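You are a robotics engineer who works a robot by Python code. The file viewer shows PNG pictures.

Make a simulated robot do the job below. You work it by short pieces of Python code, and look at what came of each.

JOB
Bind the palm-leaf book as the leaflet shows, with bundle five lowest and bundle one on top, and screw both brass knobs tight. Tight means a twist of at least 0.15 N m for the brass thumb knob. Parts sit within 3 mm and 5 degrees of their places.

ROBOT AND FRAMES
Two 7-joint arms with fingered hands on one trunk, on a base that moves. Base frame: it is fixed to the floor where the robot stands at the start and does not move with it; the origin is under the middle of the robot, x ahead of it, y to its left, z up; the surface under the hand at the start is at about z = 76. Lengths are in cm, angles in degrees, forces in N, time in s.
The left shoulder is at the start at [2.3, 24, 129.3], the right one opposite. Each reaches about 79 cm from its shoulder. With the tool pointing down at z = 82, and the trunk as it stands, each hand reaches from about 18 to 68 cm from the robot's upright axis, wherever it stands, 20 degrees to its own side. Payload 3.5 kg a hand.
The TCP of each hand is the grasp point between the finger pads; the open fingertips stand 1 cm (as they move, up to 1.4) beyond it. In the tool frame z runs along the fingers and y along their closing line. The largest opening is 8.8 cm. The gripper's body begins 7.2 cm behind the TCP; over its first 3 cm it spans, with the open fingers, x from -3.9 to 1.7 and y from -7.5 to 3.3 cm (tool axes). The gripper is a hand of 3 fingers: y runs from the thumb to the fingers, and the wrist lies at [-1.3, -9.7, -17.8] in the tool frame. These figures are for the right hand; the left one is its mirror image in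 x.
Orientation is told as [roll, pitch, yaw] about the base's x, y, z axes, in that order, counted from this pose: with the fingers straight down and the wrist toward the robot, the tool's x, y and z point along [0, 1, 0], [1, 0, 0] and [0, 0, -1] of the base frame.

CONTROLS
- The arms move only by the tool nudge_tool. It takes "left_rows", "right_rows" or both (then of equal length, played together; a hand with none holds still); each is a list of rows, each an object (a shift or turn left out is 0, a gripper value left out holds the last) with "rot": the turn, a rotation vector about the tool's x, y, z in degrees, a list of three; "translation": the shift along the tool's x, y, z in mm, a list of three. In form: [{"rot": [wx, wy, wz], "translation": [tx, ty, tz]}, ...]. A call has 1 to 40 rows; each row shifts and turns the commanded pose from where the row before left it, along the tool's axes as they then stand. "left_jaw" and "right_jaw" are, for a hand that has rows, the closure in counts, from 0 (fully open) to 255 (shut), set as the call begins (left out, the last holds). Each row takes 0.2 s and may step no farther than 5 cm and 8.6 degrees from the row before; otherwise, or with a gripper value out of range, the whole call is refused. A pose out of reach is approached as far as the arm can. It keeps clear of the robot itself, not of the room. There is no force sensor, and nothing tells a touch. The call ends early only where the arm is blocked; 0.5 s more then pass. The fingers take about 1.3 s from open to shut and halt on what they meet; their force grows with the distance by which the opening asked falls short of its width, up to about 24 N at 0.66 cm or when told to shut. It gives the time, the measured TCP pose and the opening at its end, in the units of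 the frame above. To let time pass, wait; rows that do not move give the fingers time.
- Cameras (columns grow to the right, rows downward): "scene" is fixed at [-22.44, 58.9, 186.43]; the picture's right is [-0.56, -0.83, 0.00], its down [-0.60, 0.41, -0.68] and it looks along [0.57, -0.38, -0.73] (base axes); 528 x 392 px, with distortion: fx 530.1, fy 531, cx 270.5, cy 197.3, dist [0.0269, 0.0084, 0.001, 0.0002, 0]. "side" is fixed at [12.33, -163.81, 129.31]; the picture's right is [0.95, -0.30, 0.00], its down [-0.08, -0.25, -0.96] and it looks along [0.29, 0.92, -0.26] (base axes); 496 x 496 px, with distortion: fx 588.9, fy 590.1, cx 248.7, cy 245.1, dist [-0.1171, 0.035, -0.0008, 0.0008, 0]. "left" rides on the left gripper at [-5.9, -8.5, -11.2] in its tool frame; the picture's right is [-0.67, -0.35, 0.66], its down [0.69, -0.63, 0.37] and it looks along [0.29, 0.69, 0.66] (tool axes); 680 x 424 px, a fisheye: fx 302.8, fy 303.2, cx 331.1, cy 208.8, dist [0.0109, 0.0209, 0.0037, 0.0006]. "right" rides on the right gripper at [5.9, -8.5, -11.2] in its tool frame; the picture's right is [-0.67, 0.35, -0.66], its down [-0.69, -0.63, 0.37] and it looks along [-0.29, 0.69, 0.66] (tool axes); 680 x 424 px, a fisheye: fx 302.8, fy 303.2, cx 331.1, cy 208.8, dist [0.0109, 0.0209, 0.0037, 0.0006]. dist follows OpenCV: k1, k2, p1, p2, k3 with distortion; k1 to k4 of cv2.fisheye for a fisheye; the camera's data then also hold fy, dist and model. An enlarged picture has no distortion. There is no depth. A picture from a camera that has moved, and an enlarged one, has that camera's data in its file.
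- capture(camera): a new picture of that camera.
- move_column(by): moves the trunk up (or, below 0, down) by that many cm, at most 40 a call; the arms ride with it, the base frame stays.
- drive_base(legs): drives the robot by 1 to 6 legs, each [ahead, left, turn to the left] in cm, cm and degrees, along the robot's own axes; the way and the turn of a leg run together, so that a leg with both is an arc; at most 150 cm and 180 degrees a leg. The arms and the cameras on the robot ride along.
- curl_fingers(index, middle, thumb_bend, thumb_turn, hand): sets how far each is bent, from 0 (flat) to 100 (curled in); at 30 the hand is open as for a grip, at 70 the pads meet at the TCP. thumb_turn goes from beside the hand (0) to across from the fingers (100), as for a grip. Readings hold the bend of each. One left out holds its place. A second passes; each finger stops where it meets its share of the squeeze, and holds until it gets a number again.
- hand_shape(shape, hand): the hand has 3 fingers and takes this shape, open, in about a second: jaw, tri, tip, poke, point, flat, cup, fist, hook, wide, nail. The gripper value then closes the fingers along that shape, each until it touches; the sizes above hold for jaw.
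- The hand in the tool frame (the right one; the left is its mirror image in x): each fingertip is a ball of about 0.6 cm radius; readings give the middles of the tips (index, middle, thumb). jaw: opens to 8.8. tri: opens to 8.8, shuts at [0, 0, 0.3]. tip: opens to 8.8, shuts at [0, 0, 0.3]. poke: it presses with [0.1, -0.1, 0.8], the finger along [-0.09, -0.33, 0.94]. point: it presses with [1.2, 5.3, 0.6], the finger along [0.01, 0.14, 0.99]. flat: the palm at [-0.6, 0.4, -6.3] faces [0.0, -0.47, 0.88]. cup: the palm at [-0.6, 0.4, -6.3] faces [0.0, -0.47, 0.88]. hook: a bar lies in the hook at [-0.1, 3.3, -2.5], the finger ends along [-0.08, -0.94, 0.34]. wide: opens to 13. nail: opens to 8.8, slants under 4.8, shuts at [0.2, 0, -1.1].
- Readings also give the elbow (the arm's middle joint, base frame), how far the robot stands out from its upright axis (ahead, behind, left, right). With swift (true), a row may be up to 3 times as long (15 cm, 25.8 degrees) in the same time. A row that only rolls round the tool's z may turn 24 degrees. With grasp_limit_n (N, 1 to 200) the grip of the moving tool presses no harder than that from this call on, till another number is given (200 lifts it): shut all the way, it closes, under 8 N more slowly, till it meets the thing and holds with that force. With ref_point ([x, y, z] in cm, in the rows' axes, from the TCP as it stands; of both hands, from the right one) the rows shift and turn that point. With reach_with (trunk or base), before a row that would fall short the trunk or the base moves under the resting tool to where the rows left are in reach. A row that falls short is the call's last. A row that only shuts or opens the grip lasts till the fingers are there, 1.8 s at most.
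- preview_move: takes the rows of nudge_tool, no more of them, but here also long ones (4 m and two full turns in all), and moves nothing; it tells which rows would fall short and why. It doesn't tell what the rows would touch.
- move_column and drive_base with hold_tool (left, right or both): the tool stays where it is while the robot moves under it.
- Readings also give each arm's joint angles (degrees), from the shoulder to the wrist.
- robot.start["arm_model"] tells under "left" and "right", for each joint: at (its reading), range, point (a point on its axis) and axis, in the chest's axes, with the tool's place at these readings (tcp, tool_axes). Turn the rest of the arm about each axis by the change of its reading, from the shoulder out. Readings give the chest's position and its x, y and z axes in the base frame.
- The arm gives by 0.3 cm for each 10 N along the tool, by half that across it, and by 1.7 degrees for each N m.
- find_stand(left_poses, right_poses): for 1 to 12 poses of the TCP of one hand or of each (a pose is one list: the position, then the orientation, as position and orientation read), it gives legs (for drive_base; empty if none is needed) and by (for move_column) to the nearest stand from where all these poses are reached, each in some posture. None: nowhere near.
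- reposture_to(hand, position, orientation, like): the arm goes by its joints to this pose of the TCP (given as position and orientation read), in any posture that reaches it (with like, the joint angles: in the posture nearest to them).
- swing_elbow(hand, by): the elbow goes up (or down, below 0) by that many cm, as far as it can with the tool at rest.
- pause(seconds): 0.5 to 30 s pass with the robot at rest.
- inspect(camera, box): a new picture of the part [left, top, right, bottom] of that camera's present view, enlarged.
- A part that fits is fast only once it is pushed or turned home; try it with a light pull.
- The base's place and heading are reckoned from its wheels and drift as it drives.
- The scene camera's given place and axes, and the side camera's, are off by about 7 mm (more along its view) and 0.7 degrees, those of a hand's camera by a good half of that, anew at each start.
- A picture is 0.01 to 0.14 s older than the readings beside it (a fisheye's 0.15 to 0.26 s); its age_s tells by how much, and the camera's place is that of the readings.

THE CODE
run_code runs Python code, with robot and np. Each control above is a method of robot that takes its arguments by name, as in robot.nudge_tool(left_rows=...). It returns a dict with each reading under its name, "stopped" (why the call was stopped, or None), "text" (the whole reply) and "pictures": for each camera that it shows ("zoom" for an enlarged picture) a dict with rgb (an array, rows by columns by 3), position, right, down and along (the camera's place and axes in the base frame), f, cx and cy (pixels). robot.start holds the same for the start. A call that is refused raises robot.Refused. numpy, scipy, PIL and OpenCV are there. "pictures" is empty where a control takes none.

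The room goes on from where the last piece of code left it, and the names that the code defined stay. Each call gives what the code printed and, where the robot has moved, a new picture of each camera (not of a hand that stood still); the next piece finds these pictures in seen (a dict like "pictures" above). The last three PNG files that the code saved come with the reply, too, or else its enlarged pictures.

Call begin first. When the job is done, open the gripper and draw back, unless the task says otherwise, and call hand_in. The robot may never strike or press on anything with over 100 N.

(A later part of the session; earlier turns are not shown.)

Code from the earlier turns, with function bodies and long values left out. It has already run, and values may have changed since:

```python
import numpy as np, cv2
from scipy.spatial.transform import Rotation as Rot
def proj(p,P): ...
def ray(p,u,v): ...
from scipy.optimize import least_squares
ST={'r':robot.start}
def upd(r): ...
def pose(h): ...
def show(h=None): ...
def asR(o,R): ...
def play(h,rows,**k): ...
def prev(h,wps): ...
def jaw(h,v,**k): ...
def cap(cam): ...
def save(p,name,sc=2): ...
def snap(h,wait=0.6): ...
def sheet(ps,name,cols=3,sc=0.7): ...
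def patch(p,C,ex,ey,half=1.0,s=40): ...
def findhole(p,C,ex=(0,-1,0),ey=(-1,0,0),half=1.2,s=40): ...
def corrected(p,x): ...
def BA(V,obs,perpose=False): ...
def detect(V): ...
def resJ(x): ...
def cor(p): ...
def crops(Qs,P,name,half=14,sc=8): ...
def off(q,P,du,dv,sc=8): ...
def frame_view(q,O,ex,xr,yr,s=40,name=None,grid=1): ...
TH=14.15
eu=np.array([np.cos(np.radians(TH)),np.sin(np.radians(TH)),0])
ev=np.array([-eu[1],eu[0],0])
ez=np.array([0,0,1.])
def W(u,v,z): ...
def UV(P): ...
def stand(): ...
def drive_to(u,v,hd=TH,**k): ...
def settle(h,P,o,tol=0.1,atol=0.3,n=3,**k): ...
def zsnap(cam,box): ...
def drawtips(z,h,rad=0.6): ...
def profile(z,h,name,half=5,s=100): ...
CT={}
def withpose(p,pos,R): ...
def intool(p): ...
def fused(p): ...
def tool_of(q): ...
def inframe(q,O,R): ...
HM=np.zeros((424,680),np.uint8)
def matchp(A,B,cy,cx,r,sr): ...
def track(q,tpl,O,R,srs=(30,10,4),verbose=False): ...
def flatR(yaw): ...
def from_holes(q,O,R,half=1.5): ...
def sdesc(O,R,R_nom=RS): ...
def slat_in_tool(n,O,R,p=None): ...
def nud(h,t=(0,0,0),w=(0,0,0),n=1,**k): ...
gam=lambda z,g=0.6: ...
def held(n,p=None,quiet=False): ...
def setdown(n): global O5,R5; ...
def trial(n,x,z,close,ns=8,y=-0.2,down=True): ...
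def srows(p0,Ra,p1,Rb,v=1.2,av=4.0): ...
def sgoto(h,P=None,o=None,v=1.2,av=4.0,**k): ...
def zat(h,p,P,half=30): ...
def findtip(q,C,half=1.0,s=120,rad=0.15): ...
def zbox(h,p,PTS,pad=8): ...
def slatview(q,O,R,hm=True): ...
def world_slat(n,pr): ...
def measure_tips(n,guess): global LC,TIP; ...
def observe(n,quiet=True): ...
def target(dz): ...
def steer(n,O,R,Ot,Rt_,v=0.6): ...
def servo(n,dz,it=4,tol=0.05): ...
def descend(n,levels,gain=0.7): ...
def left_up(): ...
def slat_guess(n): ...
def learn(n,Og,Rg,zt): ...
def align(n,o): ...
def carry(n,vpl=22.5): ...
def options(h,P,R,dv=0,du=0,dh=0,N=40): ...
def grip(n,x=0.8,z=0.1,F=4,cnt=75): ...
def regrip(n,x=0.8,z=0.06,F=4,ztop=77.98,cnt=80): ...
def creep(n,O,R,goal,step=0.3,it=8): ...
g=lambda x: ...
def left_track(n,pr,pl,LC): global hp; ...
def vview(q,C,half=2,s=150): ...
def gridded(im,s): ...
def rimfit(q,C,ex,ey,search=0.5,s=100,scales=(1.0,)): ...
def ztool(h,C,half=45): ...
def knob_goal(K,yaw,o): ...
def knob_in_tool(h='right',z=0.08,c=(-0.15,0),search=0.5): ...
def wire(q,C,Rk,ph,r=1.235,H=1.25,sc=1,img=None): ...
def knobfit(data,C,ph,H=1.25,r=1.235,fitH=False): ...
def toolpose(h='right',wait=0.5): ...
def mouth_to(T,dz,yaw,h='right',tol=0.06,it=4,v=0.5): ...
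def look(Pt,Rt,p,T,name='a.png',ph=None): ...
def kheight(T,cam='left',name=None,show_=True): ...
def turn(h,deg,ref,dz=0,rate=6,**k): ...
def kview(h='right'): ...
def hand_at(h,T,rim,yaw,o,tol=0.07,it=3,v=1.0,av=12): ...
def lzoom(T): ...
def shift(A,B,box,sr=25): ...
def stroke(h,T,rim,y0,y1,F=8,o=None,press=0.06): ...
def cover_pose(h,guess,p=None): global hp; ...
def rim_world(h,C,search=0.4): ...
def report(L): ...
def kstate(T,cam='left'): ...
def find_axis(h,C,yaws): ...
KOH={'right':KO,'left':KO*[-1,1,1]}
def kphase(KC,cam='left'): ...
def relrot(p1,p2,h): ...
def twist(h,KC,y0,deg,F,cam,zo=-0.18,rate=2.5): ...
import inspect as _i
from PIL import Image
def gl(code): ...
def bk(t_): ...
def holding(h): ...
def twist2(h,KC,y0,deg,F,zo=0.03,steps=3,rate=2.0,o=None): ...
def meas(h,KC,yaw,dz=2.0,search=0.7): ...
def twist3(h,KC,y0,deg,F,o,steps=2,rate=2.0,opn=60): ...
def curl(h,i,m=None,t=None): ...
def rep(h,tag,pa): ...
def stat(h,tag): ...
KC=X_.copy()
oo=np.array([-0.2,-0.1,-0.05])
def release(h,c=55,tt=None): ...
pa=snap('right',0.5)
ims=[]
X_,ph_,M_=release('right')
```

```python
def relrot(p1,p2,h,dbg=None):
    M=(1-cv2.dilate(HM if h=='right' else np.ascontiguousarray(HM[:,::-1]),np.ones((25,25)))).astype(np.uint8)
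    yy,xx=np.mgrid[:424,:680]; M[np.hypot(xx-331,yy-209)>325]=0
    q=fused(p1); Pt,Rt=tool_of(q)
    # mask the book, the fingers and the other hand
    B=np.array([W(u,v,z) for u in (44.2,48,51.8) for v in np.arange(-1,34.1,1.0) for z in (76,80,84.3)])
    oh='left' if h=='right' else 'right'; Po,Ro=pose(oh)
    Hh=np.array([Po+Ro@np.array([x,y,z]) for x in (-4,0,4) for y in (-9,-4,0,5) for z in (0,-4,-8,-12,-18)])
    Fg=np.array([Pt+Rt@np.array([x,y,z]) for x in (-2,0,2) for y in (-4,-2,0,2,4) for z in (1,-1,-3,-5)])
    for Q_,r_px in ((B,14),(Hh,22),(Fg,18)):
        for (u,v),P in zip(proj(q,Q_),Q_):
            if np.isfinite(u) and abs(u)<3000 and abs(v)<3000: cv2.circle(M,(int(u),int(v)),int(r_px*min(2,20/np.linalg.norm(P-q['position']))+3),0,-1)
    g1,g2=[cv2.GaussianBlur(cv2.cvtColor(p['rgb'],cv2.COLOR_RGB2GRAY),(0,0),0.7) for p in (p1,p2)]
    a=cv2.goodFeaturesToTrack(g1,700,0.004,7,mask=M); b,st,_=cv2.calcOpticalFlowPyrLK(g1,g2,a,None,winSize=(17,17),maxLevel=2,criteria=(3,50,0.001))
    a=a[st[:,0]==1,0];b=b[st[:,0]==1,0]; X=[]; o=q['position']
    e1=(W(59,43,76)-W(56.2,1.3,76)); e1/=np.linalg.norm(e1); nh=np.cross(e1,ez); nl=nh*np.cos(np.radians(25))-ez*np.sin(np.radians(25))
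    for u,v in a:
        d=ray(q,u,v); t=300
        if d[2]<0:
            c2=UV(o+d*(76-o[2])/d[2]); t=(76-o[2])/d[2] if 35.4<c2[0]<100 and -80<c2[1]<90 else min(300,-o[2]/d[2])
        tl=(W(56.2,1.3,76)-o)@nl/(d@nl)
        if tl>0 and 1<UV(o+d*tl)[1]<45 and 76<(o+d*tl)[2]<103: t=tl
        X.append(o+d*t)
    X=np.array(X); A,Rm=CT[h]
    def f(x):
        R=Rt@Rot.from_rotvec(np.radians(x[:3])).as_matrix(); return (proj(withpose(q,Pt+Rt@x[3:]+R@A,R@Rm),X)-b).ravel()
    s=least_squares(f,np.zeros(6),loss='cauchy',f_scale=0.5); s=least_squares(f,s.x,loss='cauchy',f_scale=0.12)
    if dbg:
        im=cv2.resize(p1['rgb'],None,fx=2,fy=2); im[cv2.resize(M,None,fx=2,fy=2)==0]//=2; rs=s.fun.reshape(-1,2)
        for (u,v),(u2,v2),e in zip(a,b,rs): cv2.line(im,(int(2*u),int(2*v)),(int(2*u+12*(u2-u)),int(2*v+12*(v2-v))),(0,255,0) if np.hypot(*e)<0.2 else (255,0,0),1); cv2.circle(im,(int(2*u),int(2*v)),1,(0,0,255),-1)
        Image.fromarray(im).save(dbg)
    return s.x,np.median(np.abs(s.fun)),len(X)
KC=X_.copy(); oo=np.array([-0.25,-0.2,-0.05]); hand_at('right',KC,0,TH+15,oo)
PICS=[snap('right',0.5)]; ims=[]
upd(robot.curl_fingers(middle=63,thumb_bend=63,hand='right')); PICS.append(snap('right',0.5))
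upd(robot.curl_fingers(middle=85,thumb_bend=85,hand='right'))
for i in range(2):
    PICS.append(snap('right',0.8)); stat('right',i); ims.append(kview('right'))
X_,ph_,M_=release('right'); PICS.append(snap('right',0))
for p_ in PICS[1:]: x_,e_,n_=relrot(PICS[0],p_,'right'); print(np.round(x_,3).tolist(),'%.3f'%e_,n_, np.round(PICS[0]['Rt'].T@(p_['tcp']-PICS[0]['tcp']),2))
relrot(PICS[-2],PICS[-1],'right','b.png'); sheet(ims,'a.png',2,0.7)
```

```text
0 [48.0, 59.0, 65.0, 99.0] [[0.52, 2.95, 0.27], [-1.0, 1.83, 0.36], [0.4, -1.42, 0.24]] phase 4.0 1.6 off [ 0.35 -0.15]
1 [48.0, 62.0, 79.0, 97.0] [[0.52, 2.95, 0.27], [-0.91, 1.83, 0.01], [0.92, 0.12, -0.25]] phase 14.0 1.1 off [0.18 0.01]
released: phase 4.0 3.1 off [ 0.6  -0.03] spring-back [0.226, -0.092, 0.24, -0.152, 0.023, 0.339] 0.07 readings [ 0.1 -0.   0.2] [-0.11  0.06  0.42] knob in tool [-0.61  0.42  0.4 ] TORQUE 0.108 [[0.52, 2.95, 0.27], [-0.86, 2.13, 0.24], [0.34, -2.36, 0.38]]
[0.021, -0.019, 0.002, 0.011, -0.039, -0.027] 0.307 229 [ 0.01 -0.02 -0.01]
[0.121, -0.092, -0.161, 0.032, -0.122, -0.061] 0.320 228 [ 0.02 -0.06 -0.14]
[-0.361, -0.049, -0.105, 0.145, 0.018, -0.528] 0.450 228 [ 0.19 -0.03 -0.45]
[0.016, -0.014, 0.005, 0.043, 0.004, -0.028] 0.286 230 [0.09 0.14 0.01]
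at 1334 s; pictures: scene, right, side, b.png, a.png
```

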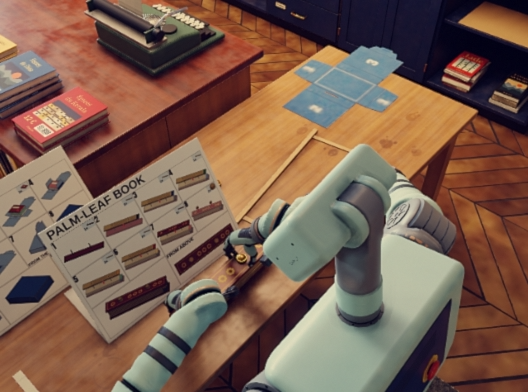

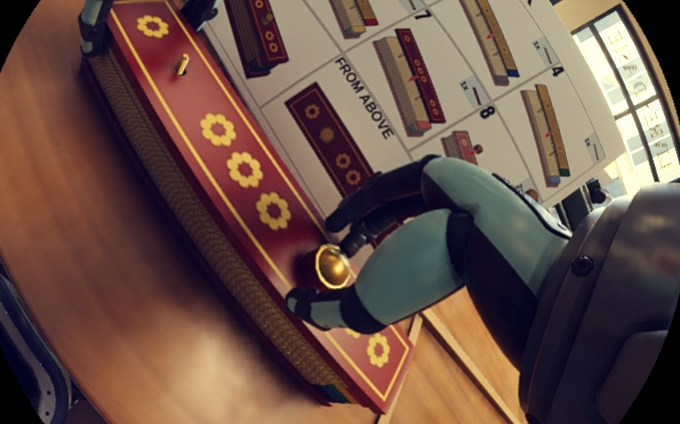

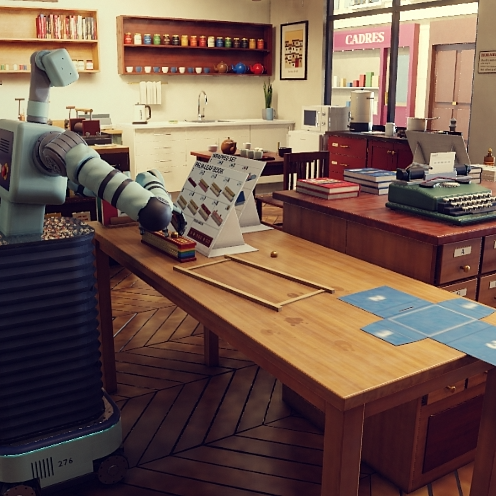

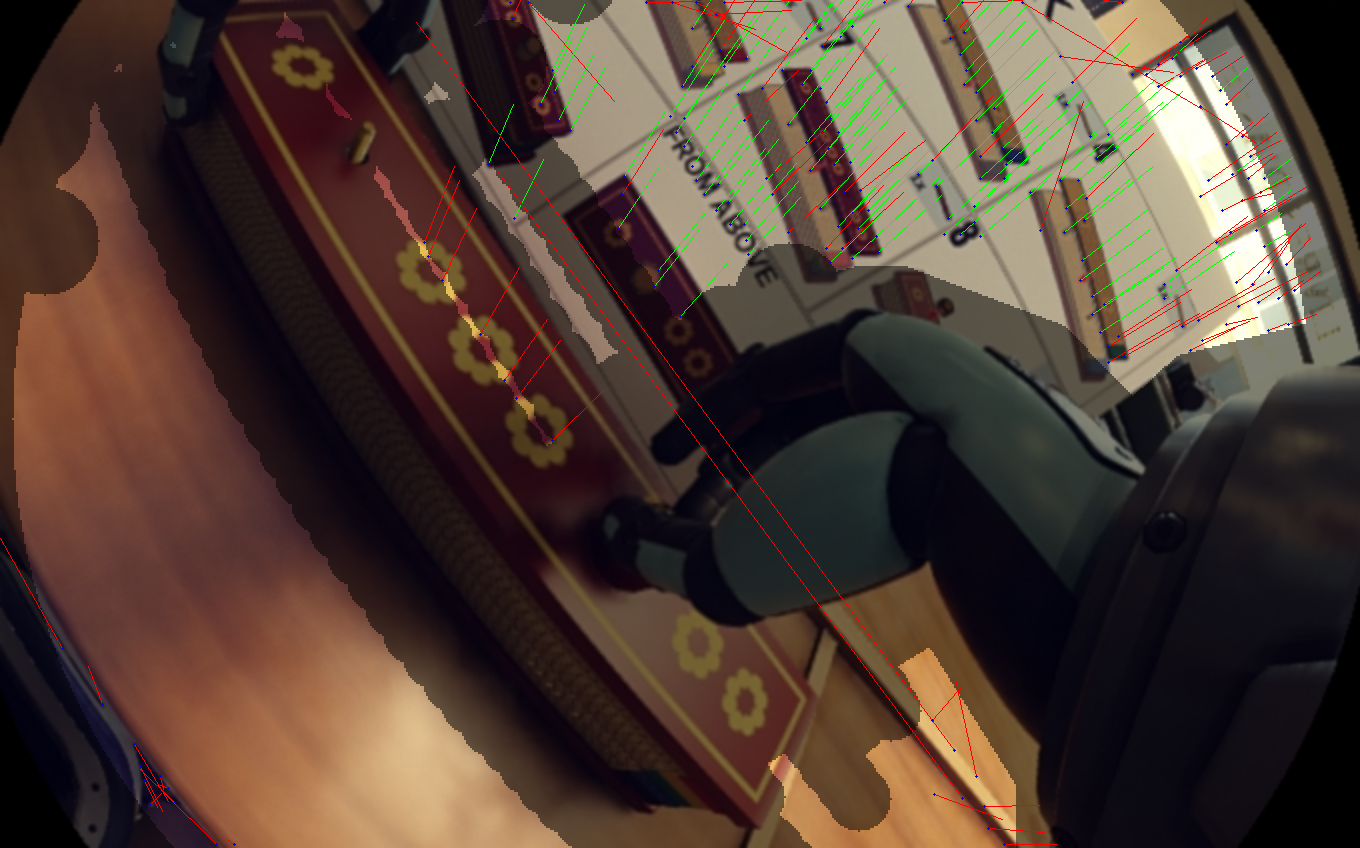

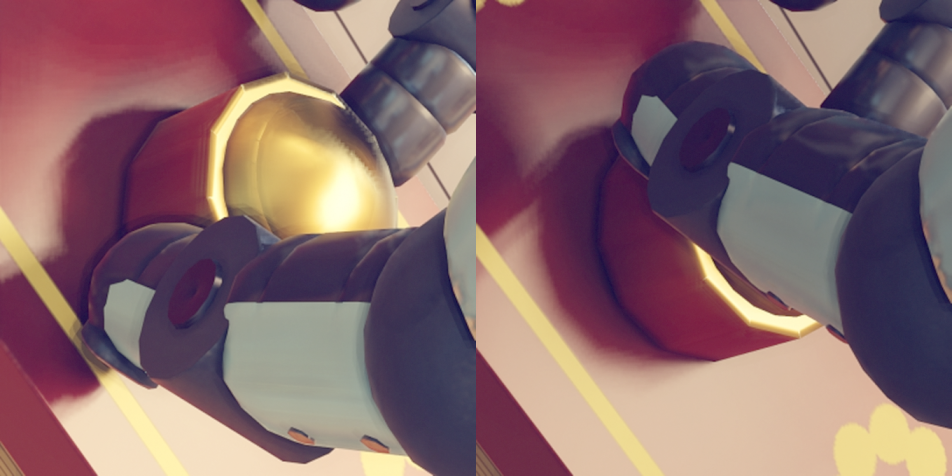

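```python
src=_i.getsource(relrot)
src=src.replace("    for Q_,r_px in ((B,14),(Hh,22),(Fg,18)):","    for v0 in np.arange(-1,34,2.0):\n        cv2.fillConvexPoly(M,cv2.convexHull(proj(q,np.array([W(u,v,z) for u in (44.5,52) for v in (v0,v0+2) for z in (76,84)])).astype(np.int32)),0)\n    for Q_,r_px in ((B,6),(Hh,22),(Fg,14)):")
exec(src)
KC=X_.copy(); jaw('right',120,grasp_limit_n=20)
X_,ph0_,v_=meas('right',KC,TH+20,dz=0.3); KC=X_.copy(); print('left',ST['r']['left_fingertips'])
upd(robot.curl_fingers(index=56,middle=56,thumb_bend=56,thumb_turn=98,hand='right'))
oo=np.array([-0.15,-0.15,-0.25]); hand_at('right',KC,0,TH+20,oo); pa=snap('right',1.0); ims=[]
def c3(h,c): upd(robot.curl_fingers(index=c,middle=c,thumb_bend=c,hand=h))
c3('right',62); c3('right',85); rep('right',85,pa); ims.append(kview('right'))
if holding('right'):
    turn('right',14,oo,rate=2.5); stat('right',14); ims.append(kview('right'))
X_,ph_,M_=release('right'); ims.append(kview('right'))
sheet(ims,'a.png',2,0.7)
```

```text
rim [48.45  9.76 83.44] phase 4.0 2.8
left [[-0.49, 2.44, 0.34], [0.91, 2.25, 0.49], [-0.03, -3.74, 0.2]]
85 bend [63.0, 64.0, 64.0] [[0.66, 1.36, 0.33], [-1.04, 1.34, 0.36], [0.37, -1.71, 0.46]] phase 4.0 2.1 off [0.05 0.11] shift [0.04, 0.0, -0.12, 0.04, 0.02, -0.0]
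14 [65.0, 63.0, 63.0, 99.0] [[0.69, 1.24, 0.35], [-0.94, 1.47, 0.2], [0.42, -1.82, 0.39]] phase 12.0 2.2 off [0.06 0.07]
released: phase 12.0 2.6 off [-0.02  0.07] spring-back [-0.098, -0.031, 0.237, -0.092, 0.05, 0.043] 0.08 readings [-0.2  0.1  0.3] [ 0.02 -0.11  0.22] knob in tool [-0.32 -0.29 -0.24] TORQUE 0.167 [[0.43, 2.92, 0.48], [-0.93, 2.2, 0.23], [0.29, -2.42, 0.27]]
at 1349 s; pictures: scene, right, side, a.png
```

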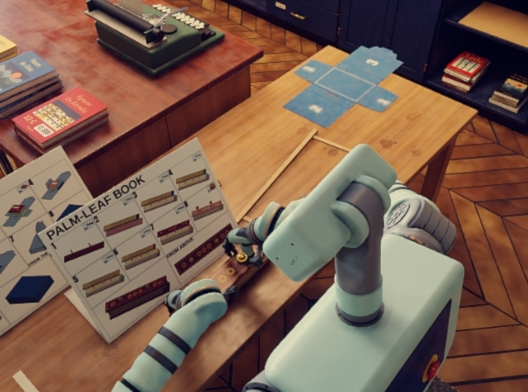

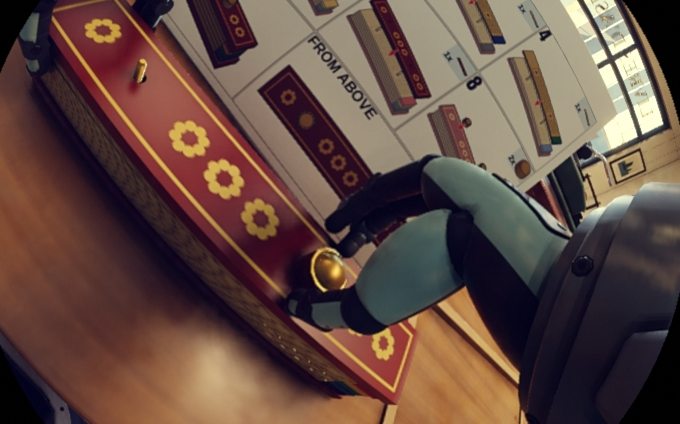

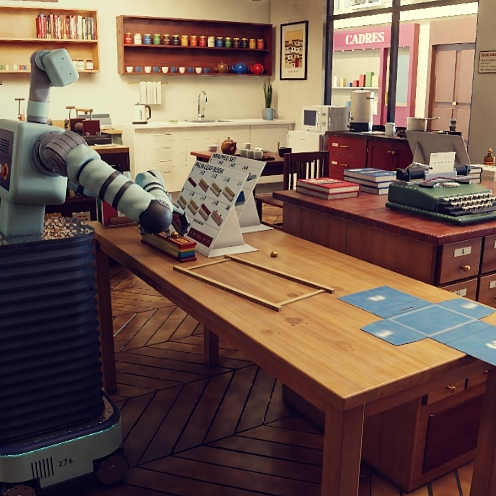

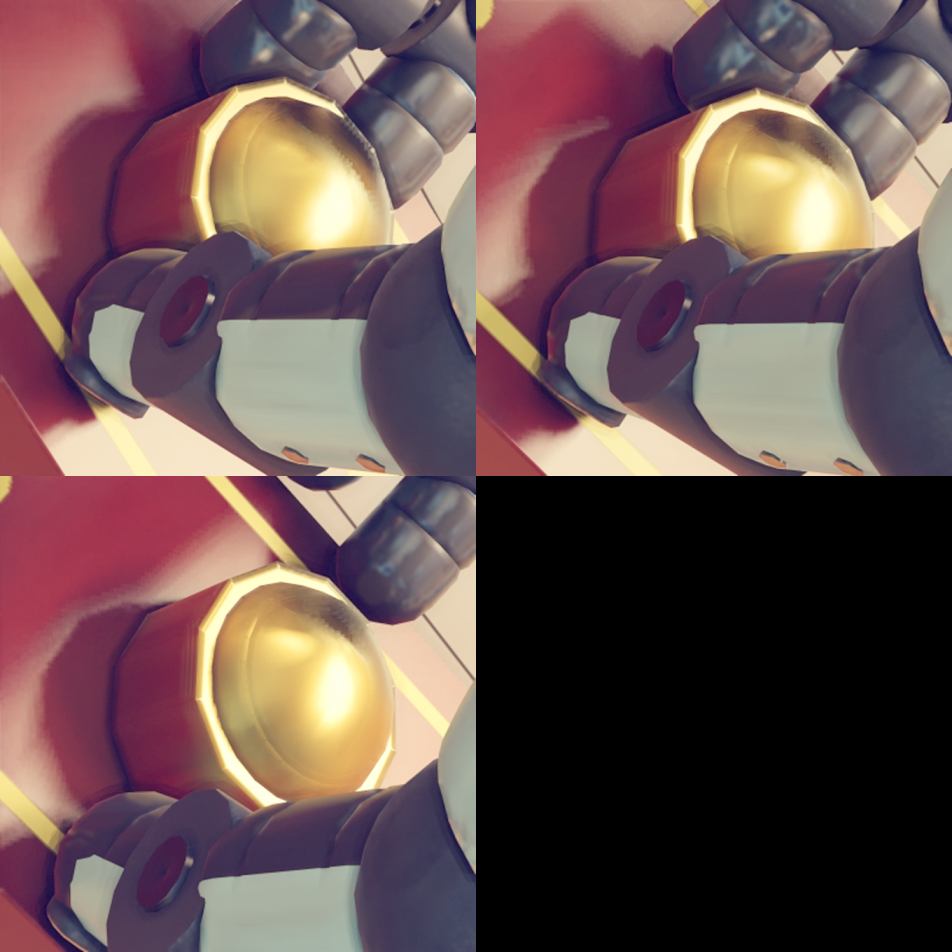

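```python
def tighten(h,y0,deg,tt=98,o=(-0.15,-0.15,-0.25),steps=2,c=85,name=None):
    global KC
    upd(robot.curl_fingers(index=55,middle=55,thumb_bend=55,thumb_turn=tt,hand=h)); oo=np.array(o,float)
    hand_at(h,KC,0,y0,oo); z0,X0,ph0,sc0,v0=rim_world(h,KC,0.45)
    if np.linalg.norm(X0-KC)>0.12 and sc0>1.8: KC=X0.copy(); hand_at(h,KC,0,y0,oo,it=2)
    print('start phase',ph0,'%.1f'%sc0,np.round(UV(KC),2)); ims=[]
    c3(h,62); c3(h,c); stat(h,'closed'); ims.append(kview(h))
    for i in range(steps):
        if not holding(h): print('grip lost'); break
        turn(h,deg/steps,oo,rate=2.5); stat(h,deg/steps*(i+1))
    ims.append(kview(h)); X,ph,M=release(h)
    if np.linalg.norm(X-KC)<0.65: KC=X.copy()
    return ims,(ph-ph0+6)%30-6,M
ims,g_,M_=tighten('right',TH+24,24); print(g_,M_)
sheet(ims,'a.png',2,0.7)
```

```text
start phase 12.0 2.7 [48.45  9.76 83.44]
closed [62.0, 65.0, 63.0, 98.0] [[0.64, 1.41, 0.35], [-1.04, 1.21, 0.2], [0.68, -1.76, 0.33]] phase 12.0 1.9 off [ 0.14 -0.02]
12.0 [63.0, 63.0, 63.0, 99.0] [[0.63, 1.32, 0.38], [-0.92, 1.28, 0.17], [0.5, -1.58, 0.28]] phase 14.0 1.9 off [-0.07  0.03]
24.0 [63.0, 63.0, 63.0, 99.0] [[0.63, 1.32, 0.38], [-1.02, 1.58, 0.21], [0.43, -1.63, 0.32]] phase 20.0 2.0 off [-0.09  0.03]
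released: phase 20.0 2.7 off [-0.13 -0.1 ] spring-back [-0.138, -0.153, 0.276, -0.22, 0.06, 0.01] 0.10 readings [-0.1 -0.2  0.1] [-0.33  0.03 -0.03] knob in tool [-0.45 -0.18 -0.31] TORQUE 0.207 [[0.56, 3.04, 0.37], [-1.0, 2.2, 0.32], [0.18, -2.34, 0.18]]
8.0 0.20697240488870988
at 1363 s; pictures: scene, right, side, a.png
```

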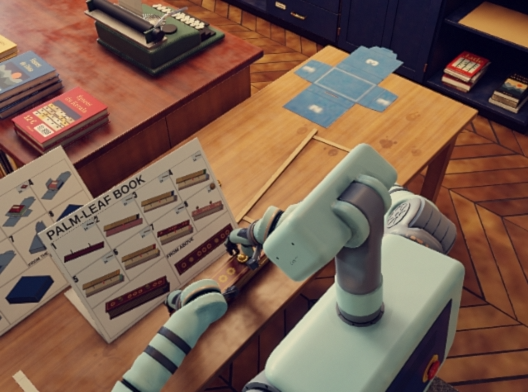

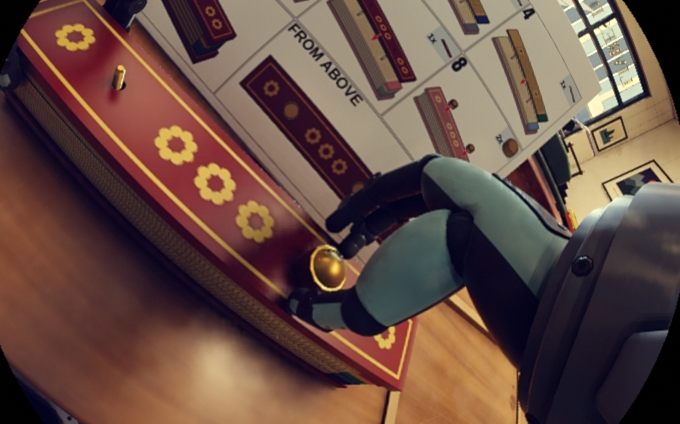

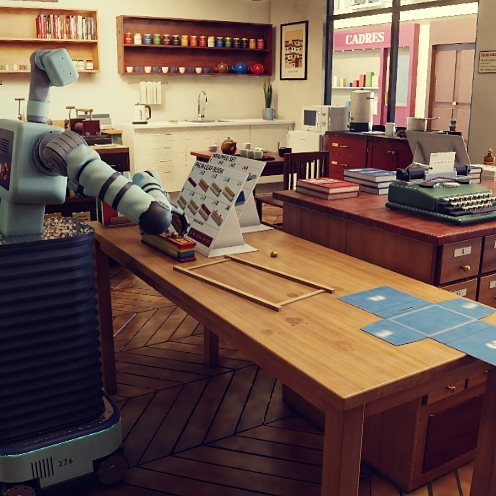

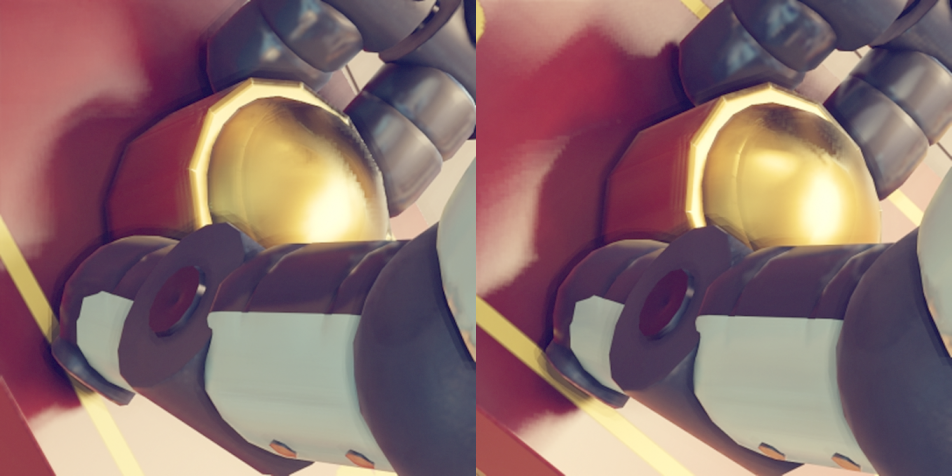

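```python
jaw('right',130,grasp_limit_n=24)
out=[]
for k_ in range(2):
    ims,g_,M_=tighten('right',TH+26,26,o=(-0.2,-0.15,-0.25)); print('GAIN',g_,M_,'left',ST['r']['left_fingertips']); out+=ims
    if not holding and False: break
sheet(out,'a.png',2,0.7)
```

```text
start phase 20.0 2.7 [48.32  9.66 83.44]
closed [63.0, 63.0, 64.0, 98.0] [[0.76, 1.32, 0.36], [-1.06, 1.36, 0.33], [0.6, -1.5, 0.33]] phase 20.0 1.9 off [ 0.07 -0.02]
13.0 [68.0, 62.0, 64.0, 98.0] [[0.6, 1.02, 0.16], [-1.33, 1.45, 0.32], [0.62, -1.26, 0.26]] phase 24.0 1.6 off [0.11 0.03]
grip lost
released: phase 22.0 2.5 off [ 0.11 -0.09] spring-back [0.013, -0.082, 0.157, -0.244, -0.004, 0.001] 0.20 readings [-0.1 -0.1  0.2] [-0.11 -0.05  0.1 ] knob in tool [-0.61 -0.21 -0.28] TORQUE 0.124 [[0.55, 2.97, 0.31], [-0.95, 2.17, 0.34], [0.26, -2.25, 0.15]]
GAIN 2.0 0.1243186407787018 left [[-0.49, 2.44, 0.34], [0.91, 2.25, 0.49], [-0.03, -3.69, 0.2]]
start phase 22.0 2.9 [48.43  9.57 83.44]
closed [60.0, 65.0, 66.0, 99.0] [[0.75, 1.6, 0.39], [-1.05, 1.14, 0.19], [0.3, -1.71, 0.48]] phase 24.0 2.2 off [ 0.06 -0.01]
13.0 [62.0, 66.0, 66.0, 100.0] [[0.81, 1.48, 0.32], [-1.0, 1.14, 0.22], [-0.14, -1.73, 0.3]] phase 26.0 2.5 off [ 0.04 -0.02]
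26.0 [64.0, 68.0, 67.0, 100.0] [[0.65, 1.3, 0.29], [-1.07, 1.12, -0.03], [-0.5, -1.69, 0.26]] phase 28.0 2.7 off [-0.17  0.11]
released: phase 26.0 2.6 off [-0.06  0.21] spring-back [-0.24, 0.122, -0.006, 0.275, -0.008, -0.048] 0.06 readings [-0.3 -0.  -0.1] [0.34 0.02 0.04] knob in tool [ 0.17 -0.09 -0.25] TORQUE -0.020 [[0.51, 3.03, 0.42], [-0.85, 2.31, 0.4], [0.17, -2.33, 0.25]]
GAIN 4.0 -0.02016616876908018 left [[-0.51, 2.39, 0.29], [0.91, 2.25, 0.49], [-0.03, -3.8, 0.24]]
at 1392 s; pictures: scene, side, a.png
```

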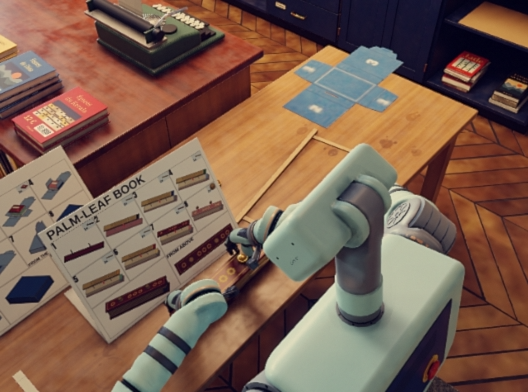

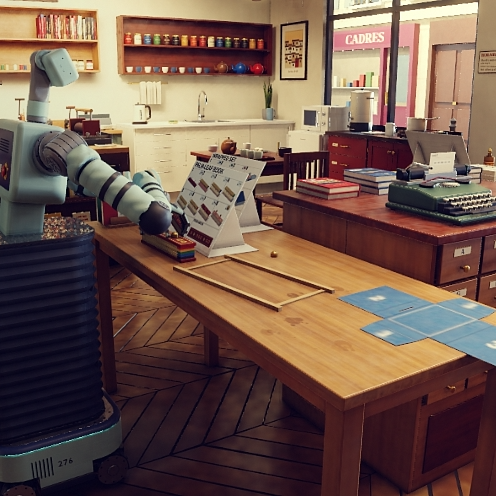

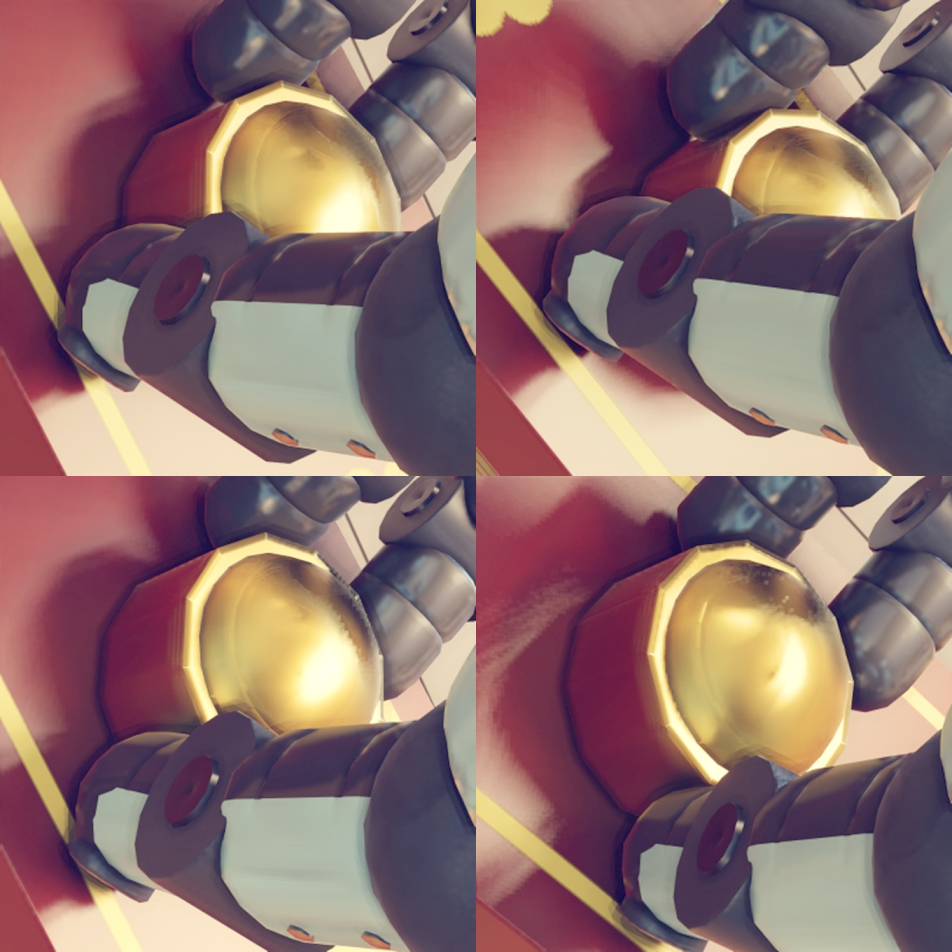

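```python
upd(robot.curl_fingers(index=45,middle=45,thumb_bend=45,thumb_turn=100,hand='right'))
hand_at('right',KC,2.5,TH+5,(-0.2,-0.2,0),it=1); hand_at('right',KC,2.5,TH+5,(-3.1,0.3,0),it=1)
upd(robot.curl_fingers(middle=72,hand='right')); print(ST['r']['right_fingertips'])
ym=ST['r']['right_fingertips'][1][1]
hand_at('right',KC,0,TH+5,(-3.0,ym,-0.3),it=2,v=0.6); pa=snap('right',1.0); print(ST['r']['right_fingertips'])
nud('right',(-0.9,0,0),n=5); pb=snap('right',1.0); ft=ST['r']['right_fingertips']; print(ft)
im1=gam(ztool('right',np.array([-1.5,0,0.5]),50))
upd(robot.curl_fingers(middle=45,hand='right')); pc=snap('right',1.0); print(ST['r']['right_fingertips'])
for a_,b_ in ((pb,pc),):
    x_,e_,n_=relrot(a_,b_,'right'); print(np.round(x_,3).tolist(),'%.3f'%e_,n_, np.round(a_['Rt'].T@(b_['tcp']-a_['tcp']),2),np.round(np.degrees(Rot.from_matrix(a_['Rt'].T@b_['Rt']).as_rotvec()),2))
z_,X_,ph_,sc_,v_=rim_world('right',KC,0.7); print(UV(X_),ph_,sc_)
sheet([im1,v_],'a.png',2,0.8)
```

```text
[[0.53, 3.37, 0.47], [-0.93, 0.27, 0.16], [0.03, -3.4, 0.29]]
[[0.53, 3.37, 0.47], [-0.93, 0.28, 0.11], [0.03, -3.4, 0.29]]
[[0.53, 3.37, 0.47], [-0.93, 0.28, 0.11], [0.03, -3.4, 0.29]]
[[0.53, 3.37, 0.47], [-0.89, 3.33, 0.37], [0.03, -3.4, 0.29]]
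[-0.02, -0.186, 0.147, -0.338, 0.021, 0.012] 0.221 197 [-0.35  0.06  0.08] [-0.  -0.2  0.3]
[48.69  9.26 83.44] 26.0 1.4700379371643066
at 1406 s; pictures: scene, right, side, a.png
```

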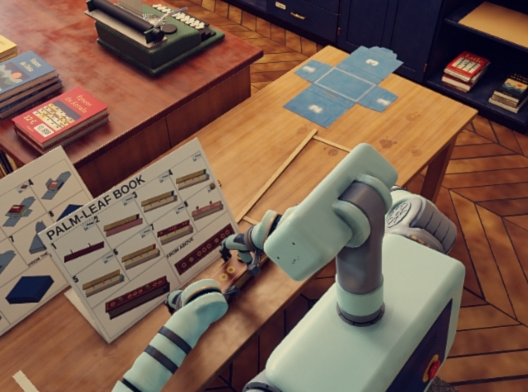

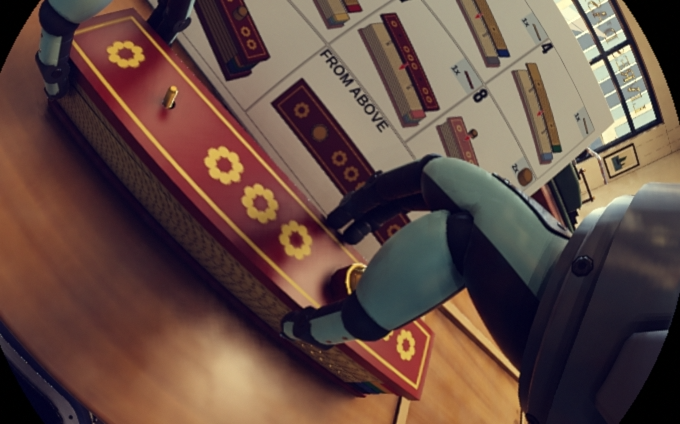

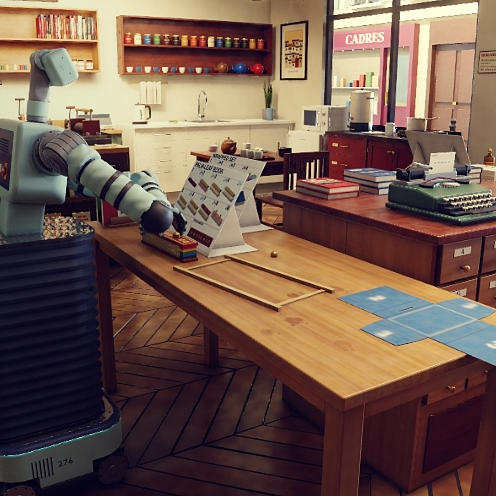

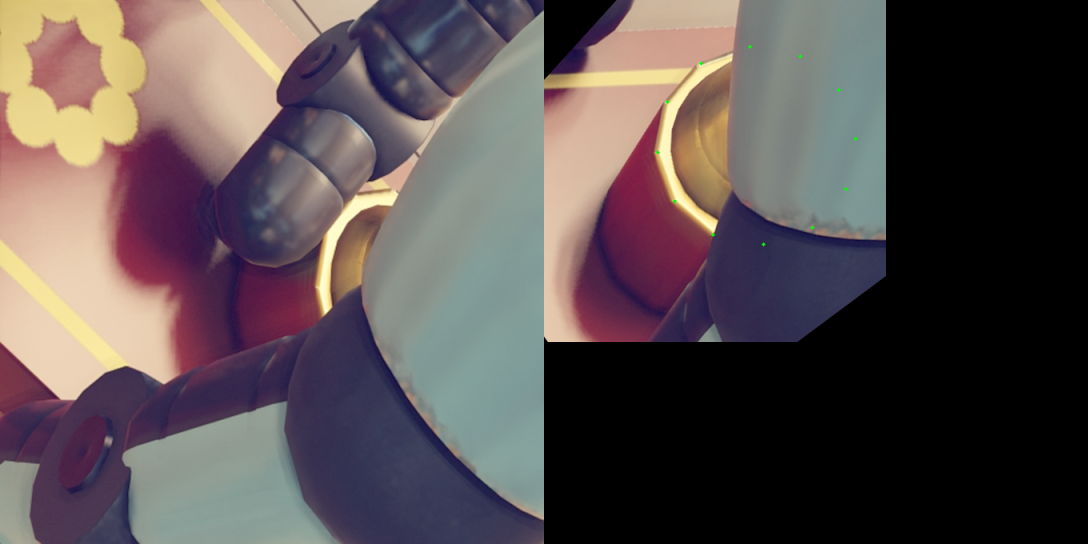

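```python
sgoto('right',pose('right')[0]+[0,0,2.5],None,v=1); KC=X_.copy()
jaw('right',110,grasp_limit_n=20)
hand_at('right',KC,2.5,TH+22,KOH['right'],it=1)
X_,ph0_,v_=meas('right',KC,TH+22,dz=0.3); KC=X_.copy()
tk,qr=cover_pose('right',(W(48.4,16.3,82.1),flatR(TH-88))); print(bk(tk),'left',ST['r']['left_fingertips'])
ims,g_,M_=tighten('right',TH+22,20,tt=94,o=(0.05,-0.15,-0.25)); print('GAIN',g_,M_)
sheet(ims,'a.png',2,0.7)
```

```text
rim [48.84  9.36 83.44] phase 26.0 2.7
(array([48.56, 16.32, 82.12]), np.float64(2.43), (30, 27, 0.197, 2)) left [[-0.54, 2.39, 0.24], [0.91, 2.25, 0.49], [-0.16, -3.64, 0.13]]
start phase 24.0 2.2 [48.84  9.36 83.44]
closed [65.0, 70.0, 62.0, 94.0] [[0.6, 1.26, 0.2], [-0.99, 0.96, 0.02], [1.11, -1.72, 0.28]] phase 26.0 1.8 off [-0.04 -0.01]
10.0 [68.0, 70.0, 62.0, 93.0] [[0.5, 1.08, 0.26], [-0.78, 0.81, -0.11], [1.33, -1.68, 0.31]] phase 26.0 1.7 off [-0.22  0.01]
20.0 [71.0, 72.0, 65.0, 93.0] [[0.51, 0.67, -0.09], [-1.21, 0.73, -0.23], [1.38, -1.2, 0.19]] phase 12.0 0.7 off [ 0.28 -0.32]
released: phase 18.0 1.2 off [0.02 0.46] spring-back [-0.106, -0.043, 0.159, -0.084, -0.004, -0.138] 0.06 readings [-0.1 -0.3  0.1] [ 0.01  0.03 -0.16] knob in tool [ 0.27 -0.23 -0.28] TORQUE 0.107 [[0.5, 3.02, 0.31], [-0.87, 2.21, 0.26], [0.81, -2.51, 0.27]]
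GAIN -6.0 0.10709941725786014
at 1425 s; pictures: scene, right, side, a.png
```

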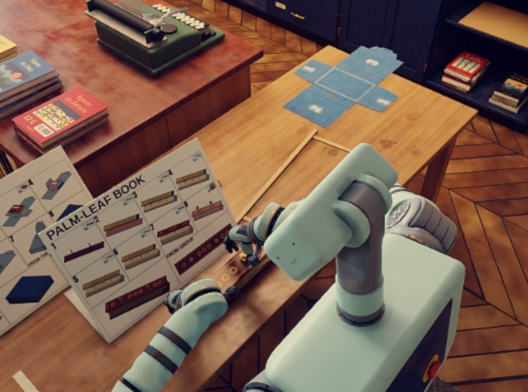

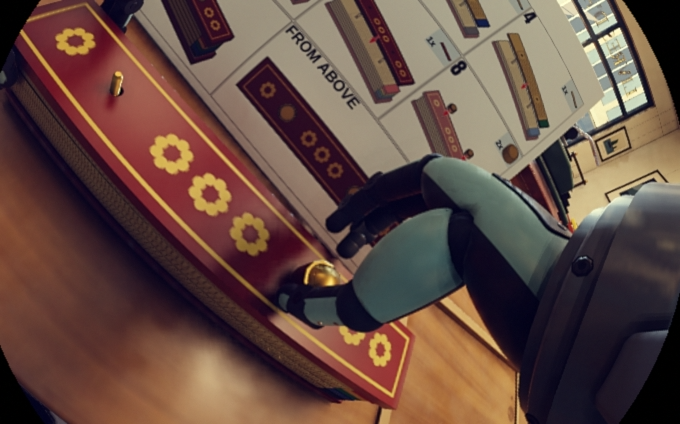

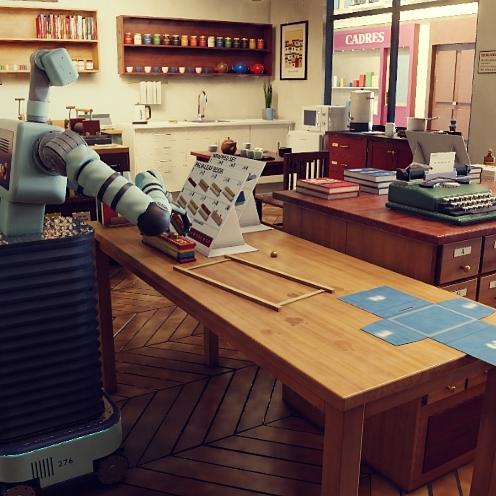

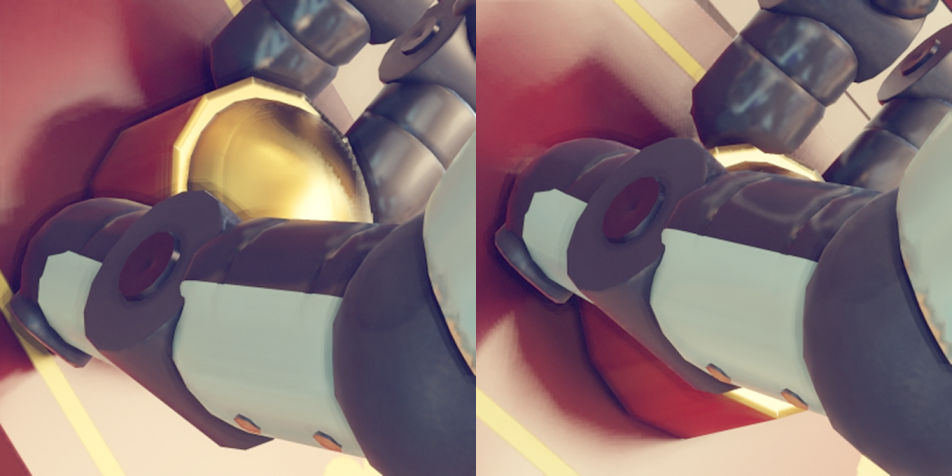

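```python
upd(robot.curl_fingers(index=42,middle=42,thumb_bend=42,hand='right')); upd(robot.curl_fingers(thumb_turn=100,hand='right'))
sgoto('right',pose('right')[0]+[0,0,0.8],None,v=1)
KC=W(48.3,9.3,83.44)
X_,ph_,v_=meas('right',KC,TH+22,dz=0.8,search=0.9); KC=X_.copy()
tk,qr=cover_pose('right',(W(48.3,16.3,82.1),flatR(TH-89))); print(bk(tk),'left',ST['r']['left_fingertips'],'phase rel. to book',ph_+bk(tk)[1])
Image.fromarray(v_).save('a.png')
```

```text
rim [48.15  9.04 83.44] phase 28.0 3.0
(array([48.07, 16.  , 82.18]), np.float64(0.42), (32, 29, 0.157, 4)) left [[-0.53, 2.33, 0.33], [0.91, 2.25, 0.49], [-0.16, -3.64, 0.13]] phase rel. to book 28.42
at 1430 s; pictures: scene, right, side, a.png
```

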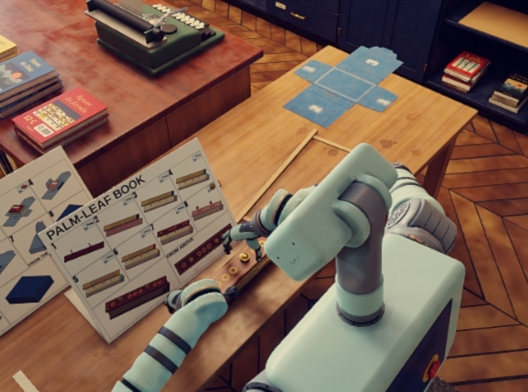

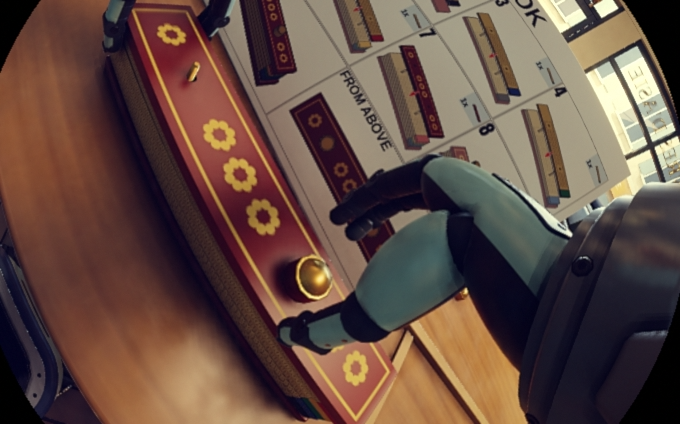

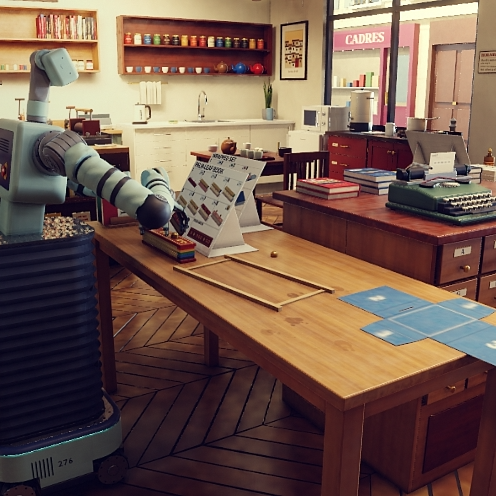

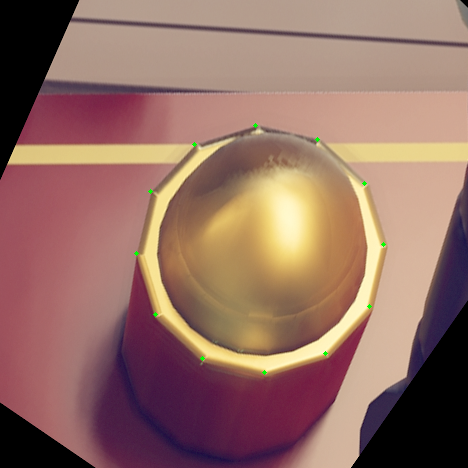

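```python
sgoto('right',pose('right')[0]+[0,0,2.5],None,v=1); sgoto('right',None,TH+50,av=6)
pl_,_=pose('left'); sgoto('left',pl_+1.6*ev,None,v=0.3)
jaw('left',10)
tk,qr=cover_pose('right',(W(48.1,17.5,82.1),flatR(TH-90))); print(bk(tk))
Gp=tk[0]+tk[1]@np.array([-11.0,0,0]); print(UV(Gp),UV(pose('left')[0]))
sgoto('left',np.r_[Gp[:2],80.2]+0.2*eu,TH+bk(tk)[1],v=0.6)
jaw('left',255,grasp_limit_n=16); upd(robot.pause(seconds=1.0)); print(ST['r']['left_fingertips'],ST['r']['left_bend']); show('left')
tk,qr=cover_pose('right',(tk[0],tk[1])); print(bk(tk))
save(zsnap('side',[125,195,215,285]),'b.png',1)
```

```text
(array([48.1 , 17.5 , 82.08]), np.float64(0.24), (29, 28, 0.142, 3))
[48.06 28.5  82.1 ] [48.64 30.52 80.27]
[[-0.52, 2.18, 0.42], [1.05, 2.15, 0.44], [-0.1, -3.97, 0.23]] [54.0, 55.0, 43.0, 99.0]
left [39.66, 39.29, 80.3] [0.0, 0.0, 14.3] gap 4.19 q [52.0, 30.5, -61.7, 117.9, 56.0, -119.5, 119.3] elb [18.28, 64.11, 93.83]
(array([47.75, 17.49, 82.07]), np.float64(1.83), (28, 27, 0.155, 3))
at 1442 s; pictures: scene, right, left, side, b.png
```

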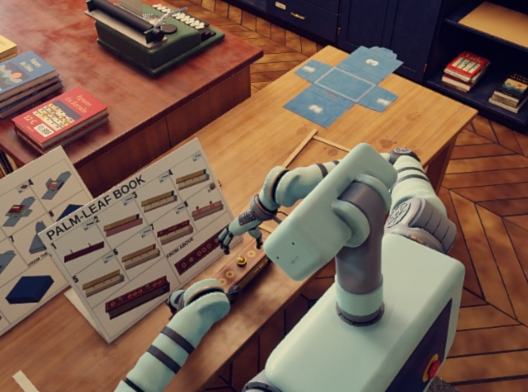

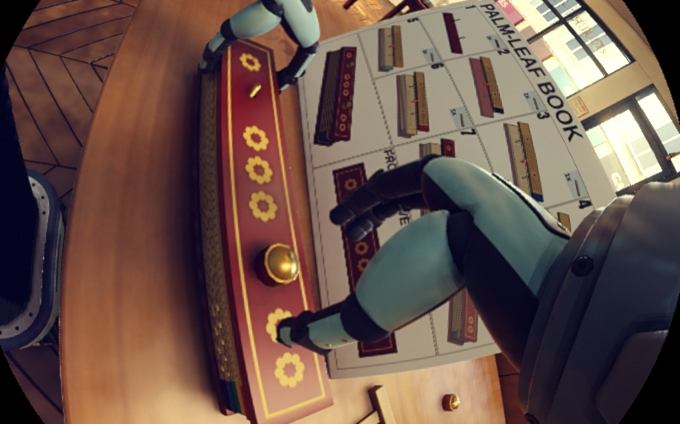

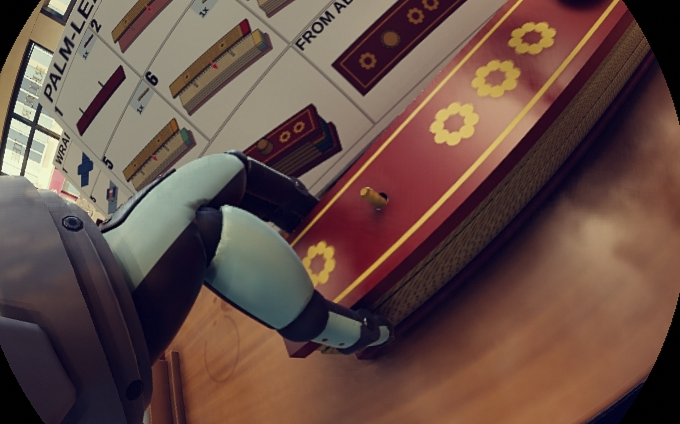

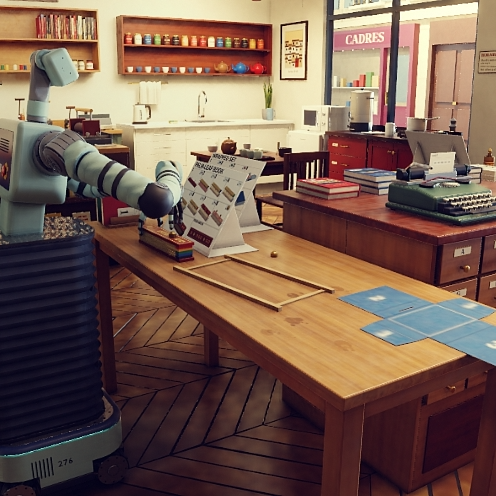

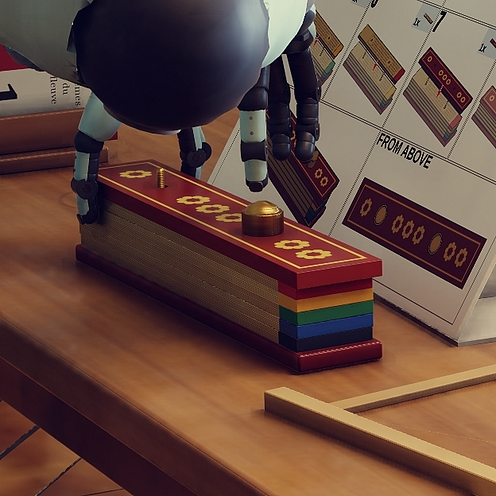

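```python
def relphase(h,yaw,dz=0.4):
    global KC,tk
    X,ph,v=meas(h,KC,yaw,dz=dz); KC=X.copy(); tk,_=cover_pose(h,(tk[0],tk[1])); print('   book',bk(tk)[:2],'phase rel. to book %.1f'%((ph+bk(tk)[1])%30)); return (ph+bk(tk)[1])%30
def tighten(h,y0,deg,tt=98,o=(-0.15,-0.15,-0.25),steps=2,c=85,dx=0.0):
    global KC
    upd(robot.curl_fingers(index=55,middle=55,thumb_bend=55,thumb_turn=tt,hand=h)); oo=np.array(o,float)
    hand_at(h,KC,0,y0,oo); z0,X0,ph0,sc0,v0=rim_world(h,KC,0.45)
    if np.linalg.norm(X0-KC)>0.08 and sc0>1.8: KC=X0.copy(); hand_at(h,KC,0,y0,oo,it=2)
    print('start phase',ph0,'%.1f'%sc0,np.round(UV(KC),2),ST['r'][h+'_fingertips'][2]); ims=[]
    c3(h,62); c3(h,c); print('closed',ST['r'][h+'_fingertips'])
    for i in range(steps):
        if not holding(h): print('grip lost'); break
        n=int(np.ceil(deg/steps/2.5))
        play(h,[{'rot':[0,0,deg/steps/n],'translation':[dx*10/steps/n,0,0]}]*n,ref_point=[float(a) for a in oo])
        print('%.0f'%(deg/steps*(i+1)),ST['r'][h+'_fingertips'])
    ims.append(kview(h)); X,ph,M=release(h)
    if np.linalg.norm(X-KC)<0.65: KC=X.copy()
    return ims,(ph-ph0+6)%30-6,M
KC=tk[0]+tk[1]@np.array([7.0,0,0]); KC[2]=83.44
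jaw('right',110,grasp_limit_n=22)
sgoto('right',KC+[0,0,2.5],TH+20,av=6)
r0_=relphase('right',TH+20)
ims,g_,M_=tighten('right',TH+20,18,dx=-0.1); print('GAIN',g_,M_)
upd(robot.curl_fingers(index=45,middle=45,thumb_bend=45,hand='right')); r1_=relphase('right',TH+20)
sheet(ims,'a.png',2,0.7)
```

```text
rim [47.95 10.43 83.44] phase 26.0 2.7
   book (array([47.76, 17.39, 82.09]), np.float64(1.94)) phase rel. to book 27.9
start phase 26.0 2.8 [47.95 10.43 83.44] [0.21, -2.4, 0.29]
closed [[0.65, 1.51, 0.39], [-1.05, 1.3, 0.31], [0.3, -1.83, 0.4]]
9 [[0.7, 1.52, 0.31], [-1.05, 1.3, 0.31], [0.26, -1.83, 0.4]]
18 [[0.63, 1.33, 0.26], [-1.01, 1.42, 0.36], [0.41, -1.67, 0.27]]
released: phase 28.0 2.8 off [-0.04 -0.06] spring-back [-0.073, -0.076, 0.031, -0.054, -0.064, 0.073] 0.14 readings [-0.  -0.1 -0. ] [-0.23 -0.04  0.13] knob in tool [-0.28 -0.03 -0.25] TORQUE 0.007 [[0.56, 2.94, 0.26], [-0.95, 2.22, 0.2], [0.24, -2.29, 0.19]]
GAIN 2.0 0.007029797398765849
rim [48.   10.42 83.44] phase 28.0 2.6
   book (array([47.81, 17.39, 82.11]), np.float64(1.76)) phase rel. to book 29.8
at 1462 s; pictures: scene, right, side, a.png
```

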